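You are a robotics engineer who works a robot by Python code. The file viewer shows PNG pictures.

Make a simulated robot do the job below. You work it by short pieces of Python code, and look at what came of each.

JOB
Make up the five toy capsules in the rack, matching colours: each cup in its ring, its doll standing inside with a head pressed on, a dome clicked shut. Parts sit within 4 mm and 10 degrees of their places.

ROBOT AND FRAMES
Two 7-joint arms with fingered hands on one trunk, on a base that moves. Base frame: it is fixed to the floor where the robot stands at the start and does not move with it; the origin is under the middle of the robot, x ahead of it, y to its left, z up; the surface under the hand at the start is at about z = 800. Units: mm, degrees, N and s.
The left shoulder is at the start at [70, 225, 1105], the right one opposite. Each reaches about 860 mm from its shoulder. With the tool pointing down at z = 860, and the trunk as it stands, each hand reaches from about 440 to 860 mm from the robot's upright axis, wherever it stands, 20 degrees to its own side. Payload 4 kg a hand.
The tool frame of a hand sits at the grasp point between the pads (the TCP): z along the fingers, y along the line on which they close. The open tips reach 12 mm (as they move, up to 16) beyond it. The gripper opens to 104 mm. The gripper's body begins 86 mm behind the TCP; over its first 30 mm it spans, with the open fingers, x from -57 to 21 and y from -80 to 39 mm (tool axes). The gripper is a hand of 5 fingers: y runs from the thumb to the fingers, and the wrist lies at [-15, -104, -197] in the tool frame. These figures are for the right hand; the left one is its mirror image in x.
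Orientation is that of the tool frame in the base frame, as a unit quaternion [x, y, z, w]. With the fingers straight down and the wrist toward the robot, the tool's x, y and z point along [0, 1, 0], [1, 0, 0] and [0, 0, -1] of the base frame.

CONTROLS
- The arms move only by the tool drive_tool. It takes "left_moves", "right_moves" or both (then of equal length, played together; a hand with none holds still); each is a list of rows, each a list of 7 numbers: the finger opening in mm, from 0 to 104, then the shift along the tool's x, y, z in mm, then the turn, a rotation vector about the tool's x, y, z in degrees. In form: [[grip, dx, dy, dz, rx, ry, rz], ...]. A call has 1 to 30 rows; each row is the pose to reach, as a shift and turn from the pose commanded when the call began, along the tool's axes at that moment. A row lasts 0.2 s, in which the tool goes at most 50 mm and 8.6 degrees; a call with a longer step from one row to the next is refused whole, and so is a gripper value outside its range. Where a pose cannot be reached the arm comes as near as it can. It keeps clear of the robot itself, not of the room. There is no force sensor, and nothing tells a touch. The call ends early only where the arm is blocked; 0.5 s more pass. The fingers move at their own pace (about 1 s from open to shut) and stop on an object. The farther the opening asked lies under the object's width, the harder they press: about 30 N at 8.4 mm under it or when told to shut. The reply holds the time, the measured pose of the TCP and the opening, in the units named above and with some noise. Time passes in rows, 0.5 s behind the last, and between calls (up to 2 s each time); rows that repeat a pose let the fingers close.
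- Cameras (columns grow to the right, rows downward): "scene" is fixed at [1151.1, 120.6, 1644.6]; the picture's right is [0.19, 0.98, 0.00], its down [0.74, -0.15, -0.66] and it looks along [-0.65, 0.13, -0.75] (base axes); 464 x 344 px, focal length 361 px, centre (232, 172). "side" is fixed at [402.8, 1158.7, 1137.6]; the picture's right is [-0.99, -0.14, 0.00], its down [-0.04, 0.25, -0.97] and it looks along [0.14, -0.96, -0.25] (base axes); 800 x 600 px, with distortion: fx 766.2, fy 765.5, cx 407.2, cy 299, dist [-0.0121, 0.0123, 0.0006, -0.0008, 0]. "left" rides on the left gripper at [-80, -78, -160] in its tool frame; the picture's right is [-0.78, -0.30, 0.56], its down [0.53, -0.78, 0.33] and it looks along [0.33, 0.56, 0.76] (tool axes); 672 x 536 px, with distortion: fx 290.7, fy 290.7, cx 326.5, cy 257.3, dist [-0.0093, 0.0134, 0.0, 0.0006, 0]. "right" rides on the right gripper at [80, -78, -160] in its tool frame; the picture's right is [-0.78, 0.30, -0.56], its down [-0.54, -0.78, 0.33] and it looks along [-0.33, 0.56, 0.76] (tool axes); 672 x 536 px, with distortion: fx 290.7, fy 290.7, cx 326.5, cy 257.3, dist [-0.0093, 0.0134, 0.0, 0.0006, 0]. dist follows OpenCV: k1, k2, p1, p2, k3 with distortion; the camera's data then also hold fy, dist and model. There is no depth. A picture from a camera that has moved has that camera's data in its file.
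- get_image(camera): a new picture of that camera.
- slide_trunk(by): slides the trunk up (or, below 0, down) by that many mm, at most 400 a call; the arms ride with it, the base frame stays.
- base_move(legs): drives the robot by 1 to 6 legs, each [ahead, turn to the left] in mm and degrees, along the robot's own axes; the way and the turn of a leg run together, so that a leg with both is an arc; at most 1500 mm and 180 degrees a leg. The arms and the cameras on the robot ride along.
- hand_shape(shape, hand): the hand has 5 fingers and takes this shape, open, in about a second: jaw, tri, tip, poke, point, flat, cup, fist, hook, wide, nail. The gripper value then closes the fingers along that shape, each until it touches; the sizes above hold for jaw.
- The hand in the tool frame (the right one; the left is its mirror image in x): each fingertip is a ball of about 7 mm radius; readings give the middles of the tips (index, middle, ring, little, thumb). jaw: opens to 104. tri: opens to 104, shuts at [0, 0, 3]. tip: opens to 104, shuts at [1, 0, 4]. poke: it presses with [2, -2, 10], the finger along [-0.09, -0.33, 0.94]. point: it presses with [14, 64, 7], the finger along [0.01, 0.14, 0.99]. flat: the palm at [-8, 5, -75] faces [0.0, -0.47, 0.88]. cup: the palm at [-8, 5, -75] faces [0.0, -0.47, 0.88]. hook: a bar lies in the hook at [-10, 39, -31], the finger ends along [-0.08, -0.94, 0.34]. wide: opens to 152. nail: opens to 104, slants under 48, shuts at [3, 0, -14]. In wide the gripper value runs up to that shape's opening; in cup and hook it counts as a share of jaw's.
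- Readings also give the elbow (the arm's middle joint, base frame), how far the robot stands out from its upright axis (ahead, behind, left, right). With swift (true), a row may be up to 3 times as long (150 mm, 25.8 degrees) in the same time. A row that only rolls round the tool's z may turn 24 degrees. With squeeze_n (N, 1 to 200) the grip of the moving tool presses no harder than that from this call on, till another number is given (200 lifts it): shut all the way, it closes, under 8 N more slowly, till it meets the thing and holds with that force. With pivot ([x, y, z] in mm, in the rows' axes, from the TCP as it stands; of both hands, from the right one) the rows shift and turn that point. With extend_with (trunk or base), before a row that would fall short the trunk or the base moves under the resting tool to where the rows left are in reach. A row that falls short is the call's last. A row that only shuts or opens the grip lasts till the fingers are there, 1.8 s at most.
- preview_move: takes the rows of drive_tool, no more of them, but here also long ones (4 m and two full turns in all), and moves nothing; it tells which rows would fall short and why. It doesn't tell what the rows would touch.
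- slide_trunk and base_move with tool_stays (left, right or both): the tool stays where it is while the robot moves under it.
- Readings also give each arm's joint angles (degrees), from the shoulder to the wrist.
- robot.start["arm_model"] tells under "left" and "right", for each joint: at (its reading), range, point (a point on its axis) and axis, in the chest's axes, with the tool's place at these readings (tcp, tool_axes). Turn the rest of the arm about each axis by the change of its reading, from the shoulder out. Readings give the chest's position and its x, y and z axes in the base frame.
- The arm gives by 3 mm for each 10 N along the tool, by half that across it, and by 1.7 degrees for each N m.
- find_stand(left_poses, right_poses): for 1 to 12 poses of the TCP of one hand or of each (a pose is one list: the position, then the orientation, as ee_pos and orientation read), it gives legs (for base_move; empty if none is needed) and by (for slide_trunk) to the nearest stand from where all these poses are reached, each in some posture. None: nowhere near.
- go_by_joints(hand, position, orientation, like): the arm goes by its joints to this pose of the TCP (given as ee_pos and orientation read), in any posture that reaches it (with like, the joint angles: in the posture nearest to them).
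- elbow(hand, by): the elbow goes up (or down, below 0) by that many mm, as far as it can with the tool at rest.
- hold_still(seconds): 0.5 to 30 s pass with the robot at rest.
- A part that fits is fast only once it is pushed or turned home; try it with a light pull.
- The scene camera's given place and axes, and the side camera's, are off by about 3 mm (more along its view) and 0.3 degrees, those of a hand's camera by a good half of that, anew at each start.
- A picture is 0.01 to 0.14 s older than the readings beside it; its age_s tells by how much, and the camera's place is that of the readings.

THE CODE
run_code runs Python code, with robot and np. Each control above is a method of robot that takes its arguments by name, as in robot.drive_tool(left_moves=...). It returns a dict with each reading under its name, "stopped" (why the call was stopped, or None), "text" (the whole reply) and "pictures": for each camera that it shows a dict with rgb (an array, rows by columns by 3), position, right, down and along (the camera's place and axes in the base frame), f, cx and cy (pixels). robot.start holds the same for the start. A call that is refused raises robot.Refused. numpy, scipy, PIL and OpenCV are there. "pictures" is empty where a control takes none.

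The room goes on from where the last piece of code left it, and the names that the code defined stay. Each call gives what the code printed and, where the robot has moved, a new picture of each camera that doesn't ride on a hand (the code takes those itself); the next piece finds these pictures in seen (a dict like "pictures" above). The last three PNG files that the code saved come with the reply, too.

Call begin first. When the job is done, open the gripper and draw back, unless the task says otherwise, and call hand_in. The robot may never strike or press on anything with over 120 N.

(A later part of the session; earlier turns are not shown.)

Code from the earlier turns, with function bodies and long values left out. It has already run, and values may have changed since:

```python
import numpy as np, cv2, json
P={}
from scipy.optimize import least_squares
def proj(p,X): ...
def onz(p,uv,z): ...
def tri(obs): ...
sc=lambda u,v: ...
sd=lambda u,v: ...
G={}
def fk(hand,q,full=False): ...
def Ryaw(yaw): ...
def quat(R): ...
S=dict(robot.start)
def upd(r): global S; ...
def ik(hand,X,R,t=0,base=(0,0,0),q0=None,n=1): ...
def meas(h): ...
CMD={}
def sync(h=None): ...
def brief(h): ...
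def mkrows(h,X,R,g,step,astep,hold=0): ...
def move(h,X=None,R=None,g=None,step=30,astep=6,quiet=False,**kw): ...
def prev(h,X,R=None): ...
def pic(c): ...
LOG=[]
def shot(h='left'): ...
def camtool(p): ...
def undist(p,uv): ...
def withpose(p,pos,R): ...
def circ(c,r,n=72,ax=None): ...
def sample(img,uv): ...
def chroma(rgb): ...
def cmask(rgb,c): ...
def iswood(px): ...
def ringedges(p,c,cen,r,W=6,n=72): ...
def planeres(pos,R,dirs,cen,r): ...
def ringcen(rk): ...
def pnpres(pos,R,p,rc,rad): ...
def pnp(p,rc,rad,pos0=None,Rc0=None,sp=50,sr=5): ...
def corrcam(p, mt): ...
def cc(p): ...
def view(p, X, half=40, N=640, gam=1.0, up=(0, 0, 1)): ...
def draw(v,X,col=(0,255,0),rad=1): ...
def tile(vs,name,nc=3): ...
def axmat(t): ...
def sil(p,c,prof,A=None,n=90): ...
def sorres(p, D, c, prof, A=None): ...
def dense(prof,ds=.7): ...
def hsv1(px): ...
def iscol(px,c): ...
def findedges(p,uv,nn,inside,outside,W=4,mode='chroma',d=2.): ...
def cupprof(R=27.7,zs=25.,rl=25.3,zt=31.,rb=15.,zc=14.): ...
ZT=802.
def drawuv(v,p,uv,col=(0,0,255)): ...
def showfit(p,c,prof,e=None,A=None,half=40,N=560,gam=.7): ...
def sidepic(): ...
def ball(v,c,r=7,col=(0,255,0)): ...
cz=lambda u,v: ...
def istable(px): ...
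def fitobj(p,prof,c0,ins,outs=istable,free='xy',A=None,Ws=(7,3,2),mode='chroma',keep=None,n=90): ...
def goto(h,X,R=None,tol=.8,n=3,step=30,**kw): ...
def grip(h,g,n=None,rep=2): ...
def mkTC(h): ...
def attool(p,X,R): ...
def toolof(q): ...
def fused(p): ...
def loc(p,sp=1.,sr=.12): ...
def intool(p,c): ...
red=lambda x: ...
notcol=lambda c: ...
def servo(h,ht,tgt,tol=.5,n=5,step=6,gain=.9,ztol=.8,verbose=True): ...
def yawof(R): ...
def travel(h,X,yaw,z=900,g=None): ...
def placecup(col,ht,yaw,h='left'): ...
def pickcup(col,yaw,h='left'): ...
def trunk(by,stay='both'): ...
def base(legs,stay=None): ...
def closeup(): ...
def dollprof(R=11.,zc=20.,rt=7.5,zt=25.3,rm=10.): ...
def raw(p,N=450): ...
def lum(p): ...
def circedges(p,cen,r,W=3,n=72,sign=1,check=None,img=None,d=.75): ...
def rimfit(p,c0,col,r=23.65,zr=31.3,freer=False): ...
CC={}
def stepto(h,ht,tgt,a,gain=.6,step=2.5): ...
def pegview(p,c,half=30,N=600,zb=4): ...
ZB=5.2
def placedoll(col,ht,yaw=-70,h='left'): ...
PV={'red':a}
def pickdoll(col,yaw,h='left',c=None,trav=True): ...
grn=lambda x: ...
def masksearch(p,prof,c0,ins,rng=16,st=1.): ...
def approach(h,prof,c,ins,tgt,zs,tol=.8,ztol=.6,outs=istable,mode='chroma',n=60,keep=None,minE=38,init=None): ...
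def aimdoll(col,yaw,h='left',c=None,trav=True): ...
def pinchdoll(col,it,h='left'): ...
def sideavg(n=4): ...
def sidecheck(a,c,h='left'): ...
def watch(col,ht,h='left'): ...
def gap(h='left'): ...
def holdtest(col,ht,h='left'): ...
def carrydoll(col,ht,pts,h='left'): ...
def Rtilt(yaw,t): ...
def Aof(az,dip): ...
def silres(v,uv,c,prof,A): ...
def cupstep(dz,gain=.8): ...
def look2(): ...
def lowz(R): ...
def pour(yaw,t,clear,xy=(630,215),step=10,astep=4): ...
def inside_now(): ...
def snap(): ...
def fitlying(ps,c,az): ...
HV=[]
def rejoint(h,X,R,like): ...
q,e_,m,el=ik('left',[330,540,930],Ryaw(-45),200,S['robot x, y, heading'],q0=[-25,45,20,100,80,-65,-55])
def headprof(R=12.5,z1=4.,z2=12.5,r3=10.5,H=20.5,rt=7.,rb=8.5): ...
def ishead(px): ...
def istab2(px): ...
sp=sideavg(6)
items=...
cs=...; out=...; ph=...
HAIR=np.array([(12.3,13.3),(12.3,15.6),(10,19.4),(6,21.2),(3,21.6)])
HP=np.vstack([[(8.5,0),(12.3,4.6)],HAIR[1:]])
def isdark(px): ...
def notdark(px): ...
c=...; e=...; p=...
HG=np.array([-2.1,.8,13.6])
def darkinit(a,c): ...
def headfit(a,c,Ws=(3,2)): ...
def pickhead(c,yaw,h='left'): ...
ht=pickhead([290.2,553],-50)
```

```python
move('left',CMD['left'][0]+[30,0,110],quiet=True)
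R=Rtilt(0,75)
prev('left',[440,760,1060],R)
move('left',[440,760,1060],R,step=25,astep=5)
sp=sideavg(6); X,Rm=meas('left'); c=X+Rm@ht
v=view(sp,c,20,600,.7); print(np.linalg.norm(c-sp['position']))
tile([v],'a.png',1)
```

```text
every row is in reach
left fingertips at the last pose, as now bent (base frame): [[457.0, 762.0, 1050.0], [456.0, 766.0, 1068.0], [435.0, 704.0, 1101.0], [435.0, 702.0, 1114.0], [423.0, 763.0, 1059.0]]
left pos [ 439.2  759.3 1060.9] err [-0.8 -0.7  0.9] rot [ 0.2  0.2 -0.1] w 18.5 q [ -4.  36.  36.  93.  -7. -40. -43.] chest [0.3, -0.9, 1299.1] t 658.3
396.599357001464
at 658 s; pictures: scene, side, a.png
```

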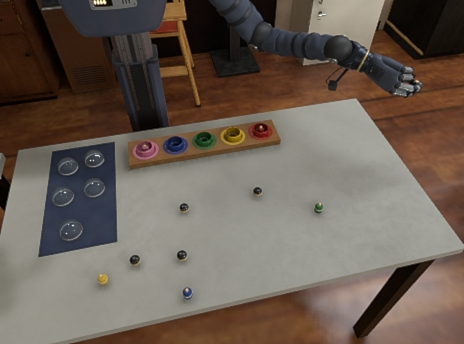

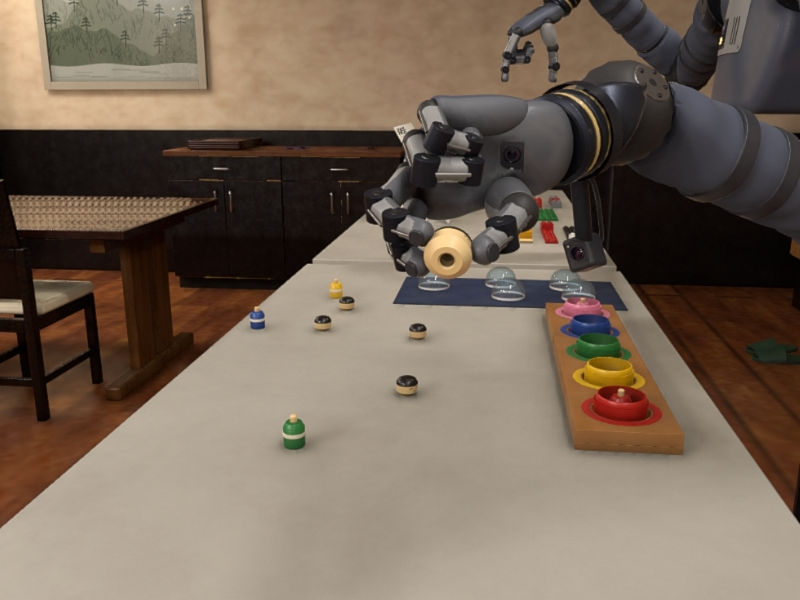

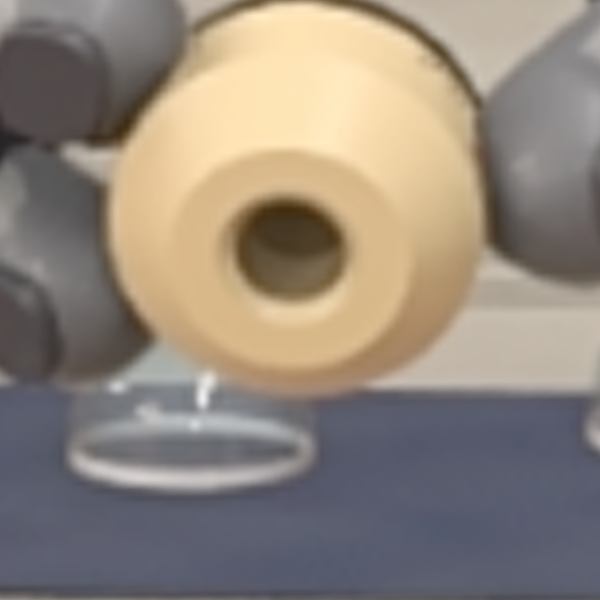

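```python
move('left',[380,560,960],Ryaw(-45),step=25,astep=5,quiet=True)
a=fused(shot()); X,R=a['tool']; c,e,res=headfit(a,X+R@ht); print(intool(a,c),res,len(e)); ht=intool(a,c)
move('left',np.r_[CC['red'][:2]+[8,12],905],Ryaw(-70),step=20,quiet=True)
PEG=np.array([(3.5,25.3),(3.5,31.3),(2.9,32.)])
def tanness(rgb,col):
    f=rgb.astype(float)
    if col=='yellow': return f[...,2:3]
    if col=='green': return f[...,0:1]
    if col=='blue': return f[...,0:1]
    if col=='pink': return f[...,1:2]-.8*f[...,2:3]+40
    return f[...,1:2]
def pegfit(p,c0,col):
    c=np.array(c0,float); img=tanness(p['rgb'],col); dp=dense(PEG)
    for W in (3,2,1.5):
        uv,nn,zz=sil(p,c,PEG,None,36); s_=np.arange(-W,W+.01,.125); E=[];wt=[]
        for u,v in zip(uv,nn):
            g=(sample(img,u+(s_-.6)[:,None]*v)-sample(img,u+(s_+.6)[:,None]*v))[:,0]; k=np.argmax(g)
            if g[k]<3 or k in(0,len(g)-1): continue
            w=np.clip(g-.6*g[k],0,None); E.append(u+v*(w@s_/w.sum()))
        E=np.array(E); D=undist(p,E)
        s=least_squares(lambda a:np.r_[sorres(p,D,np.r_[a[:2],c[2]],dp)-a[2],a[2]*.5],np.r_[c[:2],0],loss='cauchy',f_scale=.25,diff_step=1e-5)
        c=np.r_[s.x[:2],c[2]]
    return c,E,np.median(abs(s.fun)),s.x[2]
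vs=[]
for p,col in [(PV['red'],'red'),(PV['pink'],'pink')]:
    c,e,res,dr=pegfit(p,CC[col]+[0,0,ZB],col); c2=rimfit(p,CC[col],col)[0]; print(col,c-CC[col],c-c2,res,dr,len(e)); vs.append(showfit(p,c,PEG,e,half=15,N=450,gam=.6))
for X,yaw in [(np.r_[CC['red'][:2]+[8,-8],893],-70)]:
    move('left',X,Ryaw(yaw),step=10,quiet=True)
    a=loc(shot()); c,e,res,dr=pegfit(a,CC['red']+[0,0,ZB],'red'); print(c-CC['red'],res,dr,len(e),a['corr']); vs.append(showfit(a,c,PEG,e,half=15,N=450,gam=.6)); vs.append(showfit(a,c,PEG,e,half=45,N=450,gam=.6))
tile(vs,'a.png',4)
```

```text
[-3.   0.1 13.6] 0.1586854595451173 43
red [ 0.6 -0.6  5.2] [ 0.2 -0.2  5.2] 0.0859942506630263 -0.0516204081449035 31
pink [0.2 0.  5.2] [0.2 0.6 5.2] 0.0694298243337988 -0.2920680688772215 34
[ 0.5 -0.3  5.2] 0.07824667526964481 -0.2408590364067215 31 [ 0.   0.8  0.  -0.1  0.1 -0.1]
at 666 s; pictures: scene, side, a.png
```

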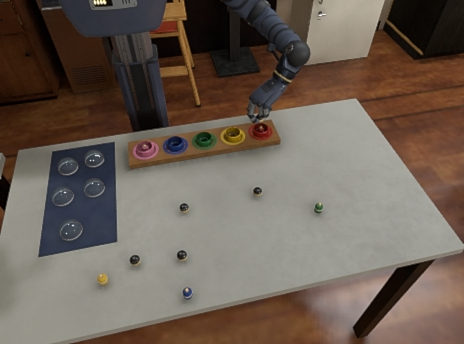

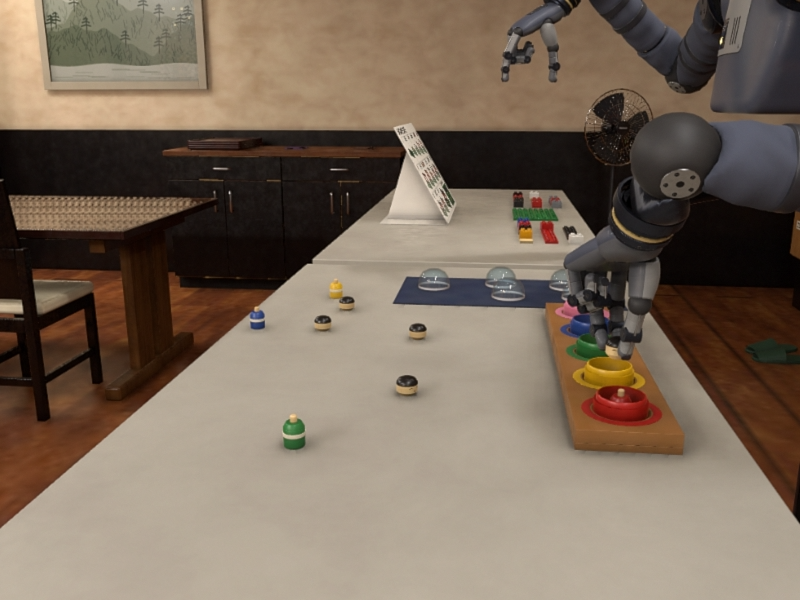

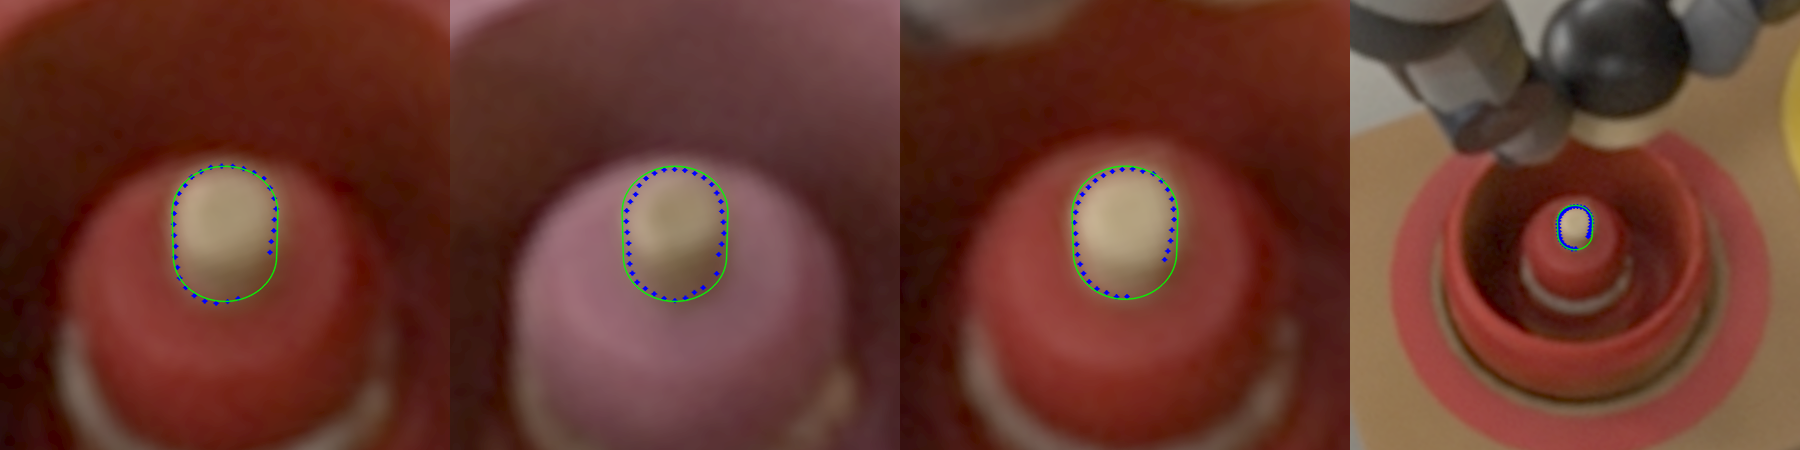

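```python
PG={'red':CC['red']+[.55,-.4,ZB]}
def joint(ps,prof,c0,inss,outs,mode='rgb',n=72,Ws=(2,1.5),A=None):
    c=np.array(c0,float); dp=dense(prof)
    for W in Ws:
        EE=[findedges(p,*sil(p,c,prof,A,n)[:2],i_,o_,W,mode)[0] for p,i_,o_ in zip(ps,inss,outs)]; DD=[undist(p,e) for p,e in zip(ps,EE)]
        s=least_squares(lambda a:np.concatenate([sorres(p,D,a,dp,A) for p,D in zip(ps,DD)]),c,loss='cauchy',f_scale=.3,diff_step=1e-6); c=s.x
    return c,EE,np.median(abs(s.fun))
R=Ryaw(-45)
move('left',PG['red']+[0,0,32+12]-R@ht,R,step=8,quiet=True)
a=servo('left',ht,PG['red']+[0,0,32+6],tol=.5,ztol=1,n=4,gain=.7)
sp=sideavg(6); X,Rm=a['tool']
c1,e,res=headfit(a,X+Rm@ht); print(intool(a,c1),res,len(e),S['left_fingertips'])
c3,EE,res=joint([a,sp],HAIR,c1,[isdark,lambda x:hsv1(x)[:,2]<85],[notdark,lambda x:hsv1(x)[:,2]>110]); print(intool(a,c3),c3-PG['red'],res,[len(e) for e in EE])
v1=showfit(a,c3,HP,EE[0],half=30,N=700); v2=showfit(sp,c3,HP,EE[1],half=30,N=700)
q,_,_=sil(v2,PG['red'],PEG,None,60); cv2.polylines(v2['rgb'],[np.round(q*16).astype(np.int32)],True,(0,255,255),1,cv2.LINE_AA,4)
tile([v1,v2],'a.png',2)
```

```text
servo 0 err [-0.4  1.7  5.7] corr [-0.3  0.6  0.1]
  servo 1 err [-0.1 -0.6 -0.5] corr [-0.2  1.4  0.7]
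  servo 2 err [ 0.1 -0.8  0.1] corr [-0.2  0.8  0.5]
  servo 3 err [0.3 0.1 0.2] corr [0.1 1.5 0.5]
[-2.9  0.2 13.6] 0.12494988684044431 35 [[-9.1, 15.8, 3.6], [9.4, 15.1, 4.7], [25.3, -4.5, -65.4], [36.9, -4.8, -70.1], [0.5, -17.6, 3.4]]
[-2.6  0.5 14.3] [ 0.8  0.  37.4] 0.14508067762555626 [34, 35]
at 669 s; pictures: scene, side, a.png
```

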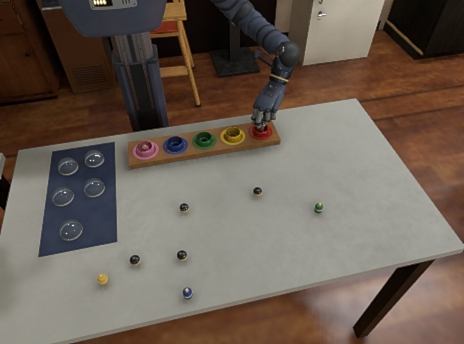

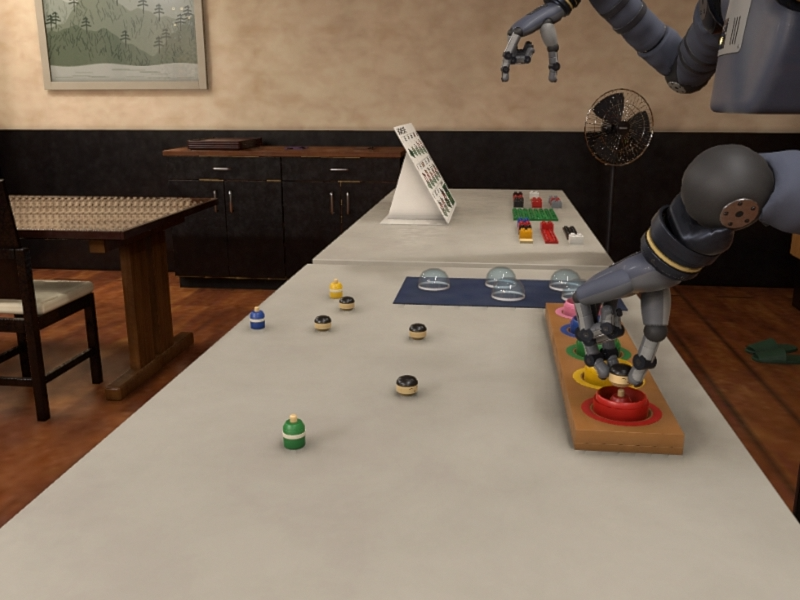

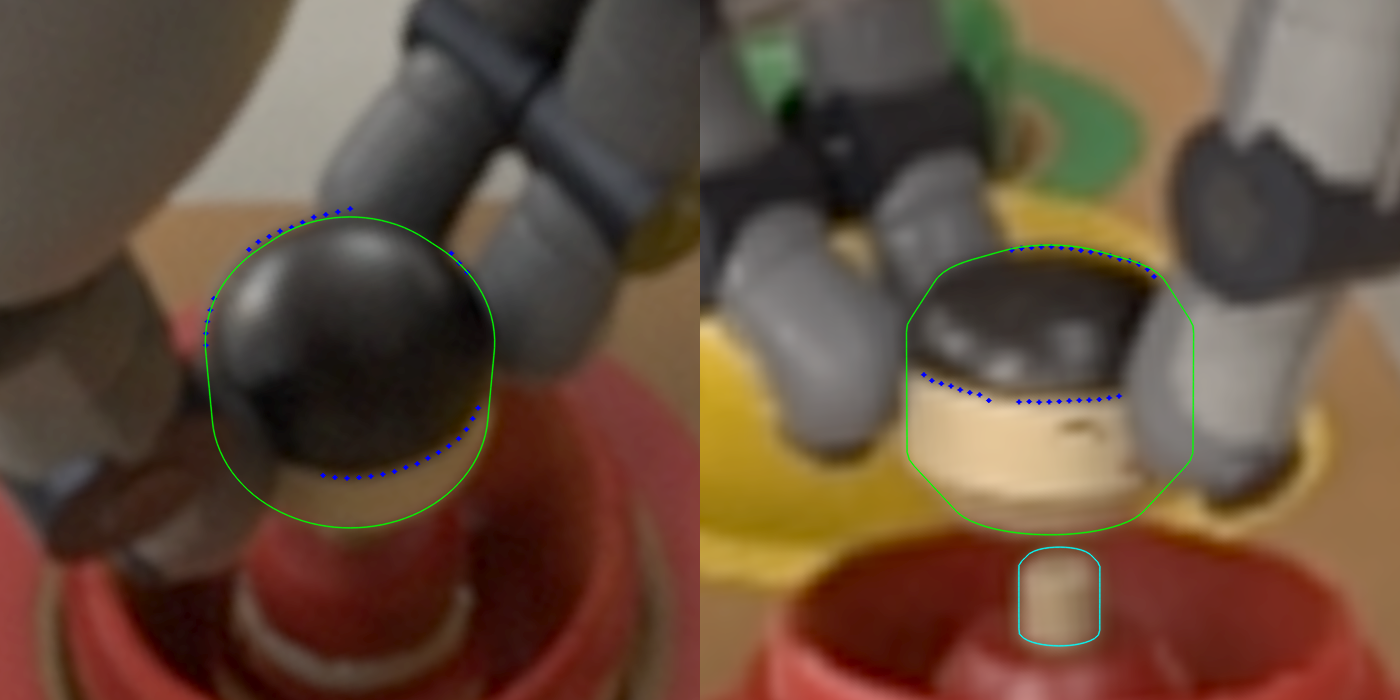

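```python
ht=intool(a,c3)
a=servo('left',ht,PG['red']+[0,0,34],tol=.4,ztol=.7,n=6,gain=.7)
vs=[]
def headstep(col,z,a,gain=.5,show=True):
    global ht
    a=stepto('left',ht,PG[col]+[0,0,z],a,gain=gain,step=1.5); X,Rm=a['tool']
    c1,e,res=headfit(a,X+Rm@ht); print('      head in tool',intool(a,c1)-ht,'gap',round(gap(),1))
    if show: vs.append(showfit(sideavg(3),X+Rm@ht,HP,half=25,N=400))
    return a
for z in (31,29,27): a=headstep('red',z,a)
tile(vs,'a.png',3)
```

```text
servo 0 err [0.8 0.  3.4] corr [0.1 1.4 0.5]
  servo 1 err [0.9 0.1 0.4] corr [-0.7  0.5  0.4]
  servo 2 err [0.1 0.3 0.2] corr [-1.4  1.  -0. ]
  step err [-0.5  0.4  0.6] w 19.5 cmd-tool [ 0.1 -0.9 -0.7]
      head in tool [ 0.7  0.4 -0. ] gap 32.6
  step err [-0.7  0.   0. ] w 20.2 cmd-tool [ 0.5 -0.8 -0.7]
      head in tool [ 0.8  0.7 -0. ] gap 32.0
  step err [-0.5 -0.2  1.4] w 19.8 cmd-tool [ 0.7 -0.6 -2.1]
      head in tool [1.  0.7 0. ] gap 32.0
at 672 s; pictures: scene, side, a.png
```

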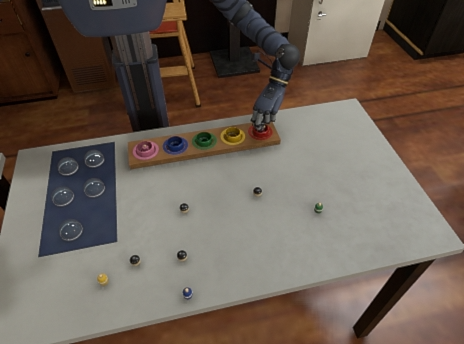

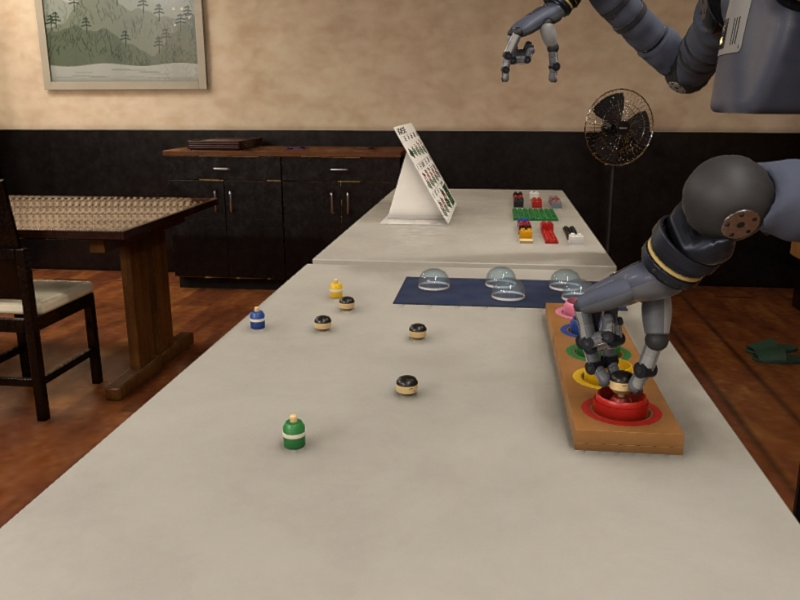

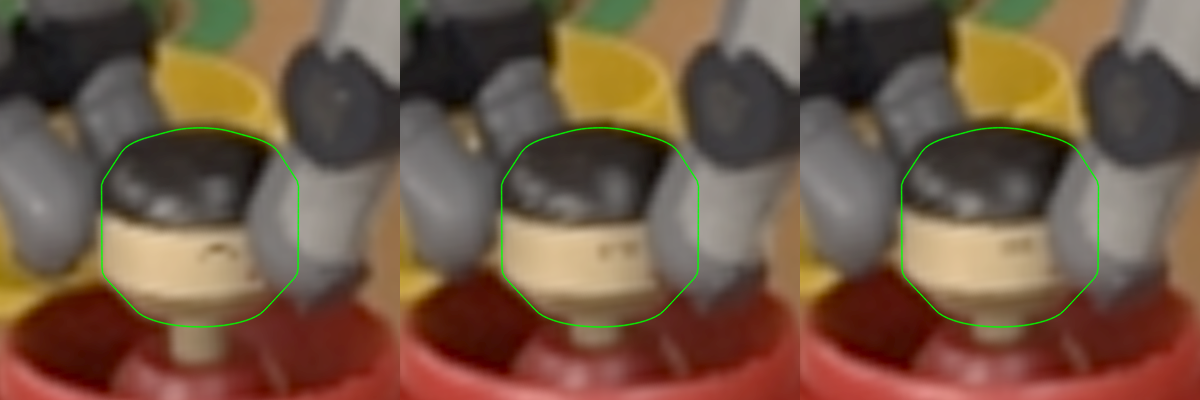

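```python
grip('left',0,18,3)
vs=[]
def press(dz,col,prof=None):
    move('left',CMD['left'][0]-[0,0,dz],step=.75,quiet=True)
    a=loc(shot()); X,Rm=a['tool']; sp=sideavg(3)
    c1,e,res=headfit(a,X+Rm@ht)
    c3,EE,res=joint([a,sp],HAIR,c1,[isdark,lambda x:hsv1(x)[:,2]<85],[notdark,lambda x:hsv1(x)[:,2]>110])
    print('lag',(CMD['left'][0]-X)[2].round(1),'tool-based',X+Rm@ht-PG[col],'seen',c3-PG[col],'gap',round(gap(),1))
    vs.append(showfit(sp,PG[col]+[0,0,25],HP,half=25,N=400)); return c3-PG[col],(CMD['left'][0]-X)[2]
for i in range(4):
    d,lag=press(1.5,'red')
    if d[2]<25.8 or lag<-7: break
tile(vs,'a.png',4)
```

```text
grip 0 w 18.6 tips [[-9.1, 15.8, 3.6], [9.9, 14.9, 4.1], [0.5, -15.2, 1.7]] [294.1, 387.0, 858.1]
lag -3.2 tool-based [-0.7 -0.6 27.9] seen [ 0.1 -0.7 29.2] gap 31.0
lag -3.2 tool-based [-0.4 -1.  26.5] seen [ 0.3 -1.3 27.9] gap 31.0
lag -2.4 tool-based [-0.3 -0.3 24.1] seen [ 1.  -1.2 25.4] gap 31.0
at 674 s; pictures: scene, side, a.png
```

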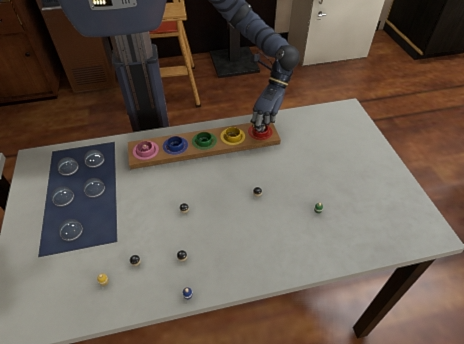

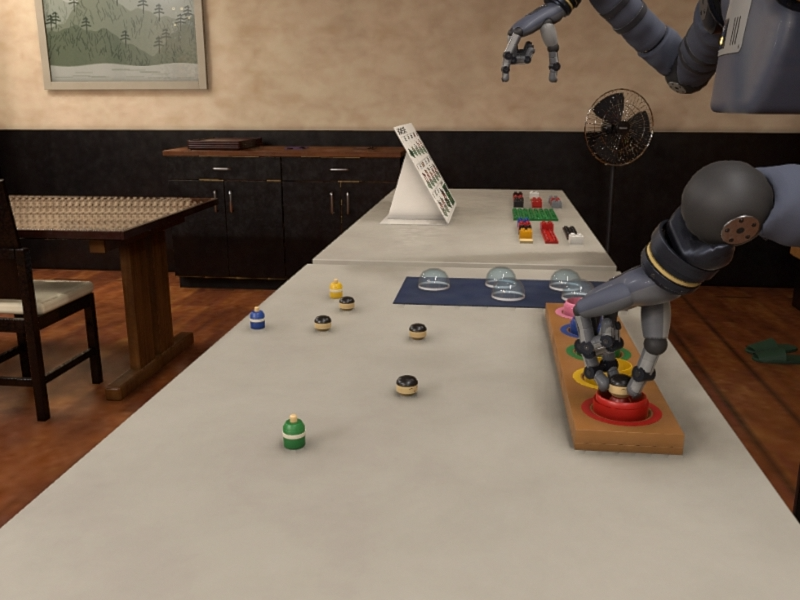

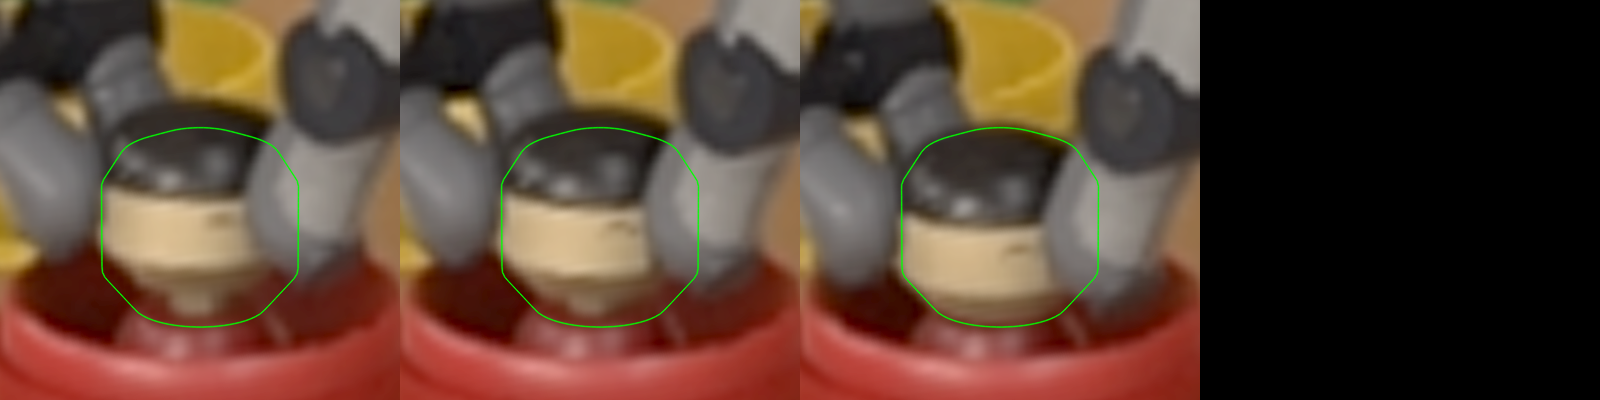

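```python
vs=[]
d,lag=press(1.5,'red'); d,lag=press(1.2,'red')
a1=loc(LOG[-1])
move('left',CMD['left'][0]+[0,0,-lag+3.5],step=1.5,quiet=True)
a2=loc(shot()); X,Rm=a2['tool']; print(X+Rm@ht-PG['red']); vs.append(showfit(sideavg(3),PG['red']+[0,0,25],HP,half=25,N=400))
hv=[view(p,PG['red']+[0,0,25],25,400,.6) for p in (a1,a2)]
for v in hv: draw(v,circ(PG['red']+[0,0,15.8],11.1,24))
tile(vs+hv,'a.png',3)
```

```text
lag -3.1 tool-based [-0.3 -0.7 23.3] seen [ 1.2 -2.2 24.6] gap 31.0
lag -4.3 tool-based [-0.  -0.3 23.3] seen [ 0.3 -0.8 24.8] gap 31.0
[-0.9  0.3 26.2]
at 677 s; pictures: scene, side, a.png
```

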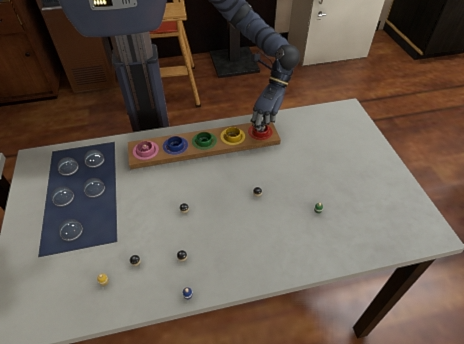

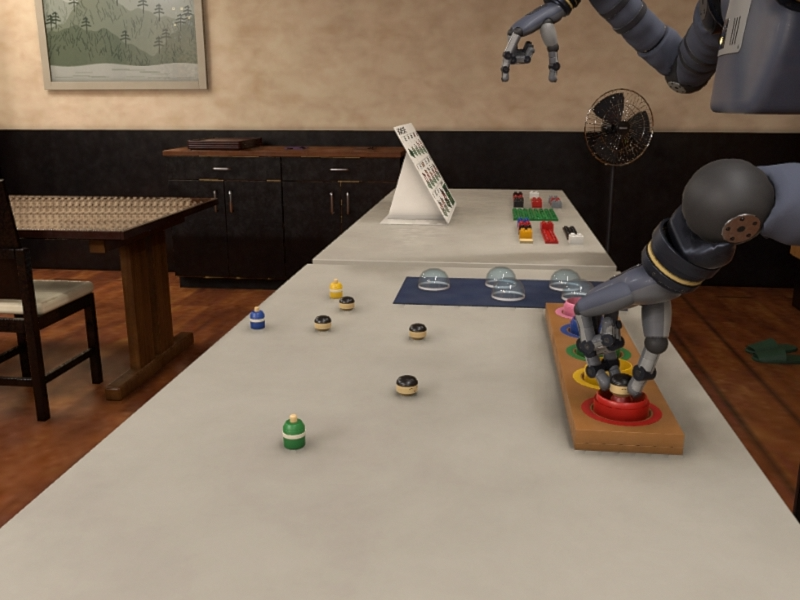

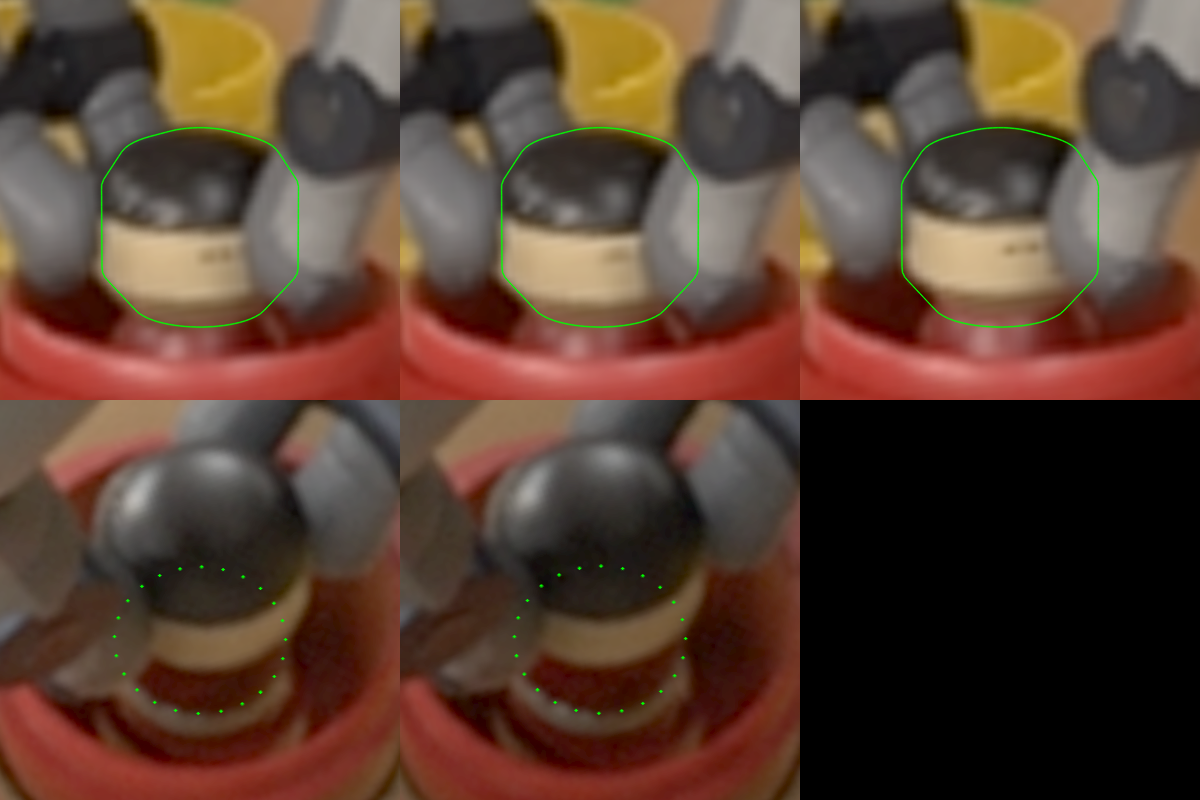

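```python
vs=[]
move('left',CMD['left'][0]+[0,0,3],step=1.5,quiet=True)
a2=loc(shot()); X,Rm=a2['tool']; print(X+Rm@ht-PG['red']); vs.append(showfit(sideavg(3),PG['red']+[0,0,25],HP,half=25,N=450))
v=view(a2,PG['red']+[0,0,25],25,450,.6); draw(v,circ(PG['red']+[0,0,15.8],11.1,24)); vs.append(v)
a=stepto('left',ht,PG['red']+[0,0,24],a2,gain=.5,step=1.5)
grip('left',0,5,2); grip('left',32,5,3)
move('left',CMD['left'][0]+[0,0,35],step=6,quiet=True)
grip('left',50,7,2)
a=loc(shot()); sp=sideavg(4)
c3,EE,res=joint([a,sp],HAIR,PG['red']+[0,0,25],[isdark,lambda x:hsv1(x)[:,2]<85],[notdark,lambda x:hsv1(x)[:,2]>110]); print(c3-PG['red'],res,[len(e) for e in EE])
vs+=[showfit(sp,PG['red']+[0,0,25],HP,half=25,N=450),showfit(a,PG['red']+[0,0,25],HP,half=25,N=450)]
tile(vs,'a.png',4)
```

```text
[-0.6  0.3 29.7]
  step err [-0.9 -0.8  0.3] w 17.1 cmd-tool [ 1.4 -0.  -0.1]
grip 0 w 17.7 tips [[-9.1, 15.9, 4.6], [9.0, 15.4, 3.7], [-0.9, -17.1, 3.0]] [293.2, 388.2, 853.7]
grip 32 w 31.8 tips [[-8.9, 22.1, 4.3], [9.4, 23.2, 4.0], [-0.2, -24.4, 3.1]] [293.2, 388.2, 853.6]
grip 50 w 47.3 tips [[-8.7, 31.5, 5.5], [7.5, 31.6, 3.9], [0.6, -33.0, 3.0]] [294.2, 389.0, 888.5]
[-0.5 -0.6 25. ] 0.14422198827602628 [35, 71]
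at 684 s; pictures: scene, side, a.png
```

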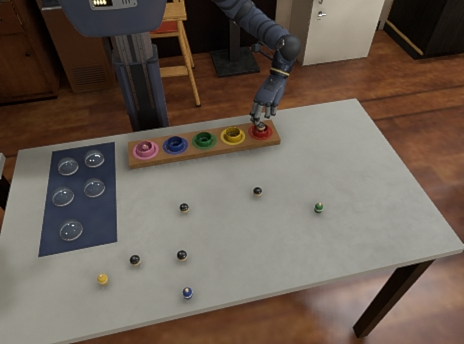

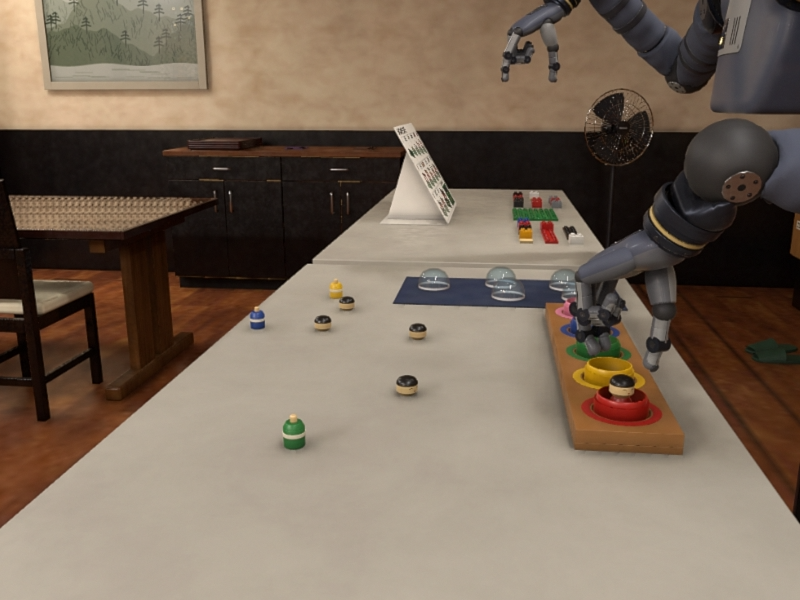

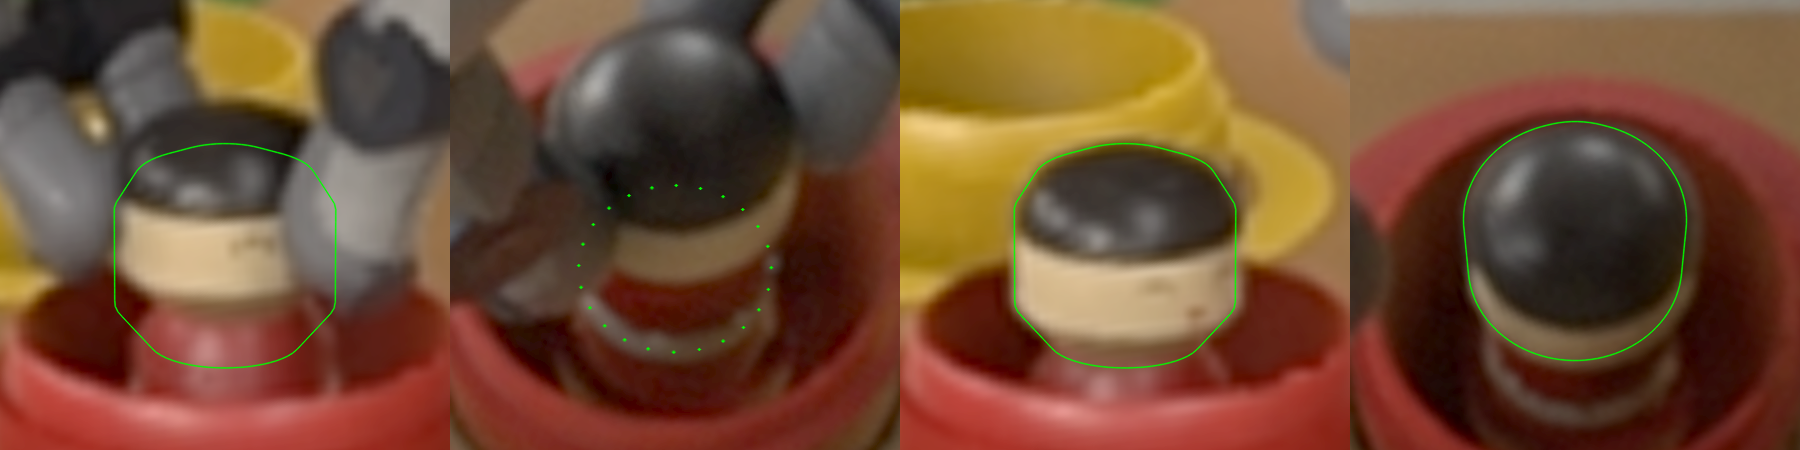

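```python
dk2=lambda x:hsv1(x)[:,2]<85; nd2=lambda x:hsv1(x)[:,2]>105
def headjoint(a,c):
    sp=sideavg(5); c3,EE,res=joint([a,sp],HAIR,c,[isdark,dk2],[notdark,nd2]); return c3,EE,sp
def aimhead(col,ht,yaw,h='left'):
    R=Ryaw(yaw)
    move(h,np.r_[CMD[h][0][:2],905],step=15,quiet=True)
    move(h,np.r_[CC[col][:2],905]+R@[6,6,0],R,step=20,quiet=True)
    move(h,CMD[h][0]-[0,0,12],step=6,quiet=True)
    a=loc(shot(h)); c,e,res,dr=pegfit(a,CC[col]+[0,0,ZB],col); c2=rimfit(a,CC[col],col)[0]; print('peg',c-CC[col],res,dr,len(e),'cup',c2-CC[col])
    v0=showfit(a,c,PEG,e,half=20,N=600,gam=.6)
    assert np.linalg.norm((c-c2)[:2])<1.6 and res<.25
    PG[col]=c
    move(h,PG[col]+[0,0,44]-R@ht,step=8,quiet=True)
    a=servo(h,ht,PG[col]+[0,0,38],tol=.8,ztol=1,n=3,gain=.7); X,Rm=a['tool']
    c1,e,res=headfit(a,X+Rm@ht); c3,EE,sp=headjoint(a,c1); print('in tool',intool(a,c1),intool(a,c3),[len(e) for e in EE])
    v1=showfit(a,c3,HP,EE[0],half=30,N=600); v2=showfit(sp,c3,HP,EE[1],half=30,N=600)
    q,_,_=sil(v2,PG[col],PEG,None,60); cv2.polylines(v2['rgb'],[np.round(q*16).astype(np.int32)],True,(0,255,255),1,cv2.LINE_AA,4)
    tile([v0,v1,v2],'b.png',3)
    return intool(a,c1),intool(a,c3)
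ht=pickhead([543.2,102.8],-30)
h1,h3=aimhead('pink',ht,-45)
```

```text
[543.5 100.9 802. ] 0.1 60 [-1.5  2.2 43.8]
   [542.6 101.2 802. ] 0.07 56 [-1.   0.1 24. ]
   [543.1 100.3 802. ] 0.09 57 [-1.8  0.8 13.6]
grip 32 w 32.1 tips [[-7.9, 22.9, 3.7], [8.1, 22.9, 4.2], [0.1, -24.0, 2.5]] [543.7, 101.6, 815.8]
grip 0 w 18.6 tips [[-9.4, 16.1, 4.1], [8.1, 15.0, 4.0], [0.0, -18.2, 3.2]] [543.6, 101.6, 815.7]
held [-2.3 -0.1 13.6] 0.10860731474066485 46 34.3
peg [0.4 0.1 5.2] 0.10385768573487372 -0.49274816928703086 25 cup [ 0.  -0.5  0. ]
  servo 0 err [-1.  -0.9  5.1] corr [ 0.1  0.2 -0. ]
  servo 1 err [ 0.  -0.4  0.7] corr [-0.4 -0.7 -0.5]
in tool [-2.4 -0.1 13.6] [-1.9  0.3 14.5] [38, 39]
at 702 s; pictures: scene, side, a.png, b.png
```

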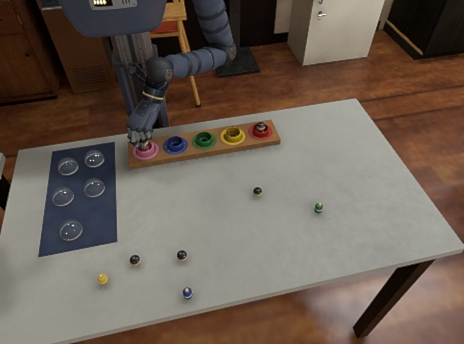

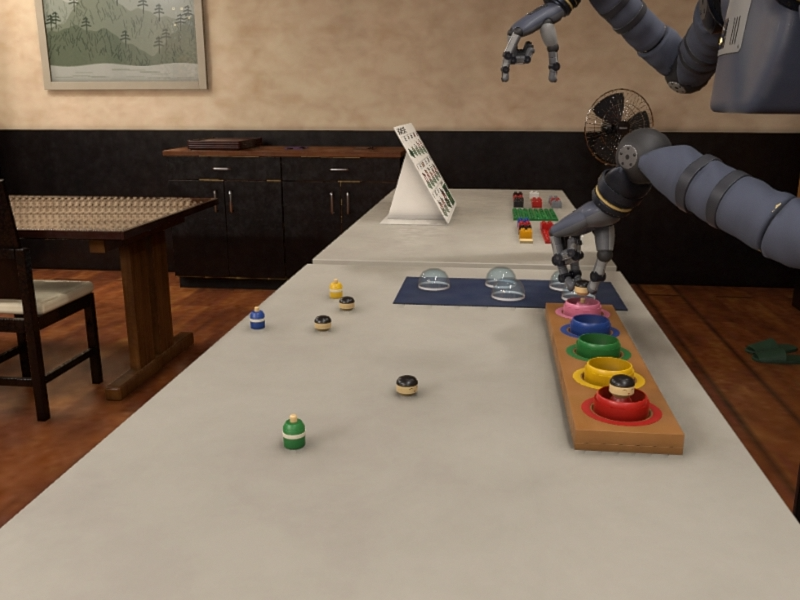

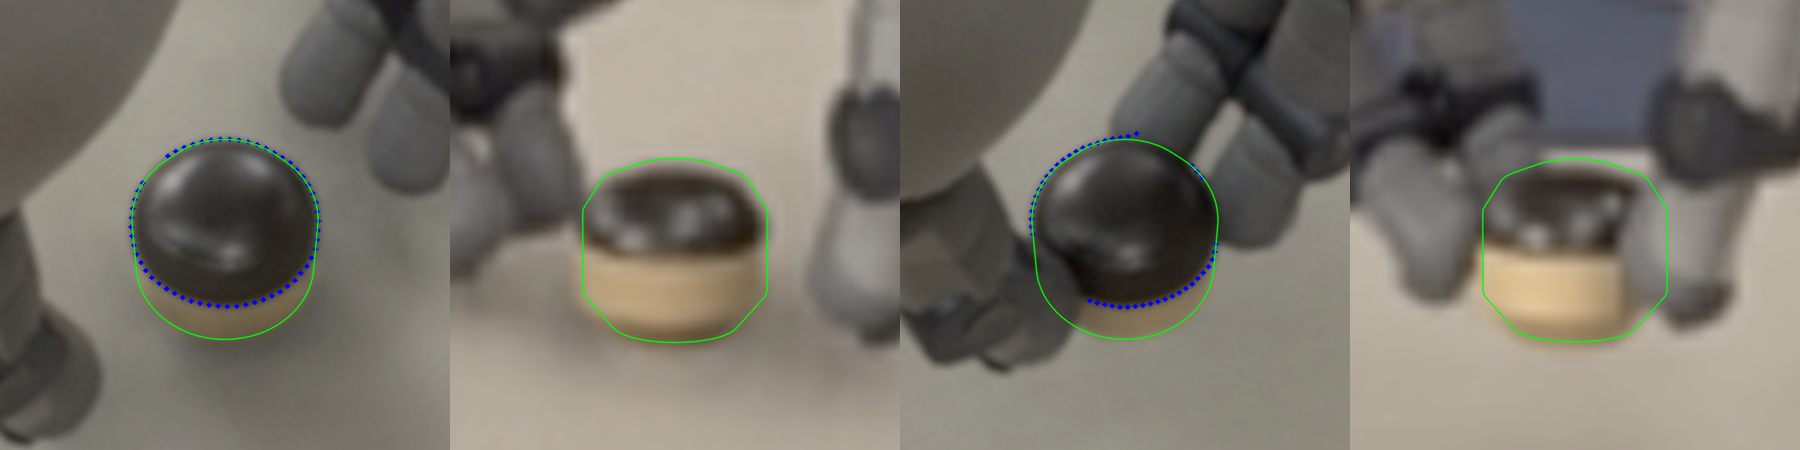

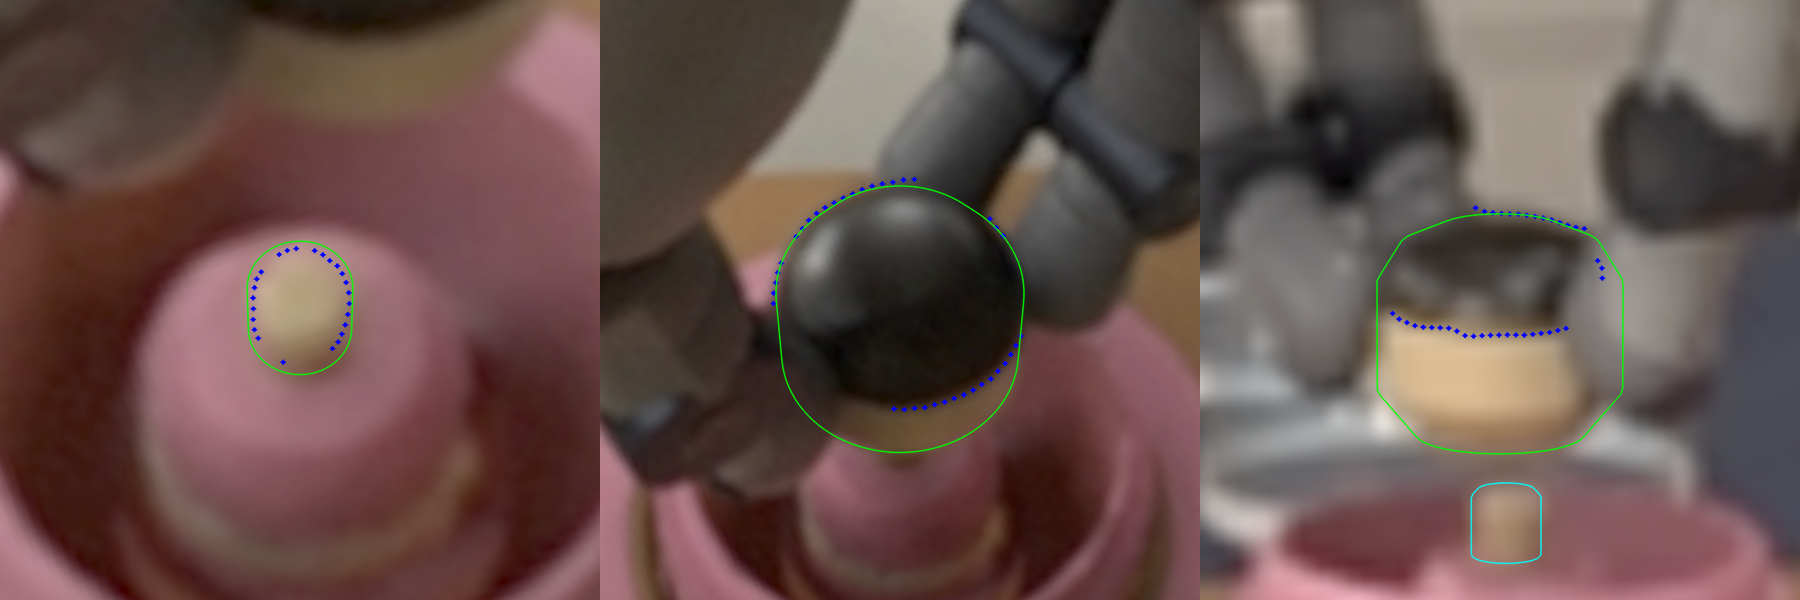

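```python
def presshead(col,ht,h='left'):
    vs=[]
    a=servo(h,ht,PG[col]+[0,0,34],tol=.45,ztol=.7,n=7,gain=.7,verbose=False); X,Rm=a['tool']; print('aim',X+Rm@ht-PG[col])
    assert np.linalg.norm((X+Rm@ht-PG[col])[:2])<.9
    lag0=(CMD[h][0]-X)[2]
    def state(a):
        X,Rm=a['tool']; c1,e,res=headfit(a,X+Rm@ht); c3,EE,sp=headjoint(a,c1); lag=(CMD[h][0]-X)[2]-lag0
        print('  lag %.1f'%lag,'tool-based',X+Rm@ht-PG[col],'seen',c3-PG[col],'gap %.1f'%gap(h)); return c3-PG[col],lag,sp
    for z in (31,29.3):
        X,Rm=a['tool']; e=X+Rm@ht-PG[col]-[0,0,z]; move(h,CMD[h][0]-e*[.5,.5,1],step=1.5,quiet=True); a=loc(shot(h)); d,lag,sp=state(a)
    vs.append(showfit(sp,PG[col]+[0,0,25],HP,half=25,N=360))
    if d[2]>31.3 or lag<-3.5:
        tile(vs,'a.png',1); raise RuntimeError('did not enter')
    grip(h,0,18,3); home=0
    for i in range(9):
        move(h,CMD[h][0]-[0,0,1.5],step=.75,quiet=True); a=loc(shot(h)); d,lag,sp=state(a)
        if d[2]<25.9: home+=1
        if home>=3 or (home and lag<-5) or lag<-7.5: break
    vs.append(showfit(sp,PG[col]+[0,0,25],HP,half=25,N=360))
    if not home:
        tile(vs,'a.png',2); raise RuntimeError('not home')
    X,Rm=a['tool']; zh=(X+Rm@ht-PG[col])[2]
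    move(h,CMD[h][0]+[0,0,-lag+5],step=1.5,quiet=True); a=loc(shot(h)); d,lag,sp=state(a)
    vs.append(showfit(sp,PG[col]+[0,0,25],HP,half=25,N=360))
    move(h,CMD[h][0]-[0,0,d[2]-24.7],step=1.5,quiet=True); a=loc(shot(h)); d,lag,sp=state(a)
    grip(h,0,5,2); grip(h,32,5,3)
    move(h,CMD[h][0]+[0,0,35],step=6,quiet=True); grip(h,50,7,2)
    a=loc(shot(h)); c3,EE,sp=headjoint(a,PG[col]+[0,0,25]); print('final',c3-PG[col],c3-CC[col])
    tile(vs+[showfit(sp,PG[col]+[0,0,25],HP,half=25,N=360),showfit(a,PG[col]+[0,0,25],HP,half=25,N=360)],'a.png',5)
ht=(h1+h3)/2
presshead('pink',ht)
```

```text
aim [ 0.5  0.  34.4]
  lag -0.3 tool-based [-0.6 -0.2 31.3] seen [ 0.4 -0.2 30.5] gap 34.3
  lag -0.8 tool-based [-0.4  0.1 29.8] seen [ 0.6  0.1 29.1] gap 32.7
grip 0 w 17.5 tips [[-8.6, 15.0, 3.0], [7.9, 14.9, 4.5], [1.2, -17.2, 3.0]] [306.2, 7.7, 858.3]
  lag -1.0 tool-based [-0.3 -0.4 28.6] seen [ 0.9 -0.3 28.4] gap 32.2
  lag -1.8 tool-based [-0.2 -0.7 27.9] seen [ 0.8 -0.5 27.9] gap 32.2
  lag -2.8 tool-based [-0.5 -0.2 27.3] seen [ 0.7 -0.1 27.3] gap 32.2
  lag -3.2 tool-based [-0.1 -0.2 26.3] seen [ 1.  -0.1 26.4] gap 31.8
  lag -2.5 tool-based [-0.  -0.3 24. ] seen [ 0.5 -0.8 24.3] gap 32.4
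  lag -3.9 tool-based [-0.2 -0.5 23.9] seen [ 0.5 -0.5 24.4] gap 32.1
  lag -5.2 tool-based [-0.2 -0.6 23.7] seen [ 0.5 -0.8 24.3] gap 32.1
  lag 0.8 tool-based [-0.5  0.1 27.9] seen [ 0.7  0.2 27.9] gap 32.1
  lag 0.7 tool-based [ 0.4  0.5 24.9] seen [ 2.   0.4 24.5] gap 32.1
grip 0 w 17.5 tips [[-8.7, 15.9, 4.1], [8.9, 14.2, 4.0], [0.3, -17.9, 2.8]] [305.9, 9.4, 854.0]
grip 32 w 30.6 tips [[-9.0, 22.6, 4.4], [9.4, 22.4, 4.1], [-0.2, -24.2, 3.1]] [305.9, 9.4, 853.8]
grip 50 w 46.8 tips [[-8.3, 31.5, 4.3], [9.0, 32.2, 4.6], [-0.1, -33.1, 3.2]] [306.3, 8.0, 887.2]
final [-0.4  0.1 24.6] [ 0.   0.2 29.8]
at 720 s; pictures: scene, side, a.png
```

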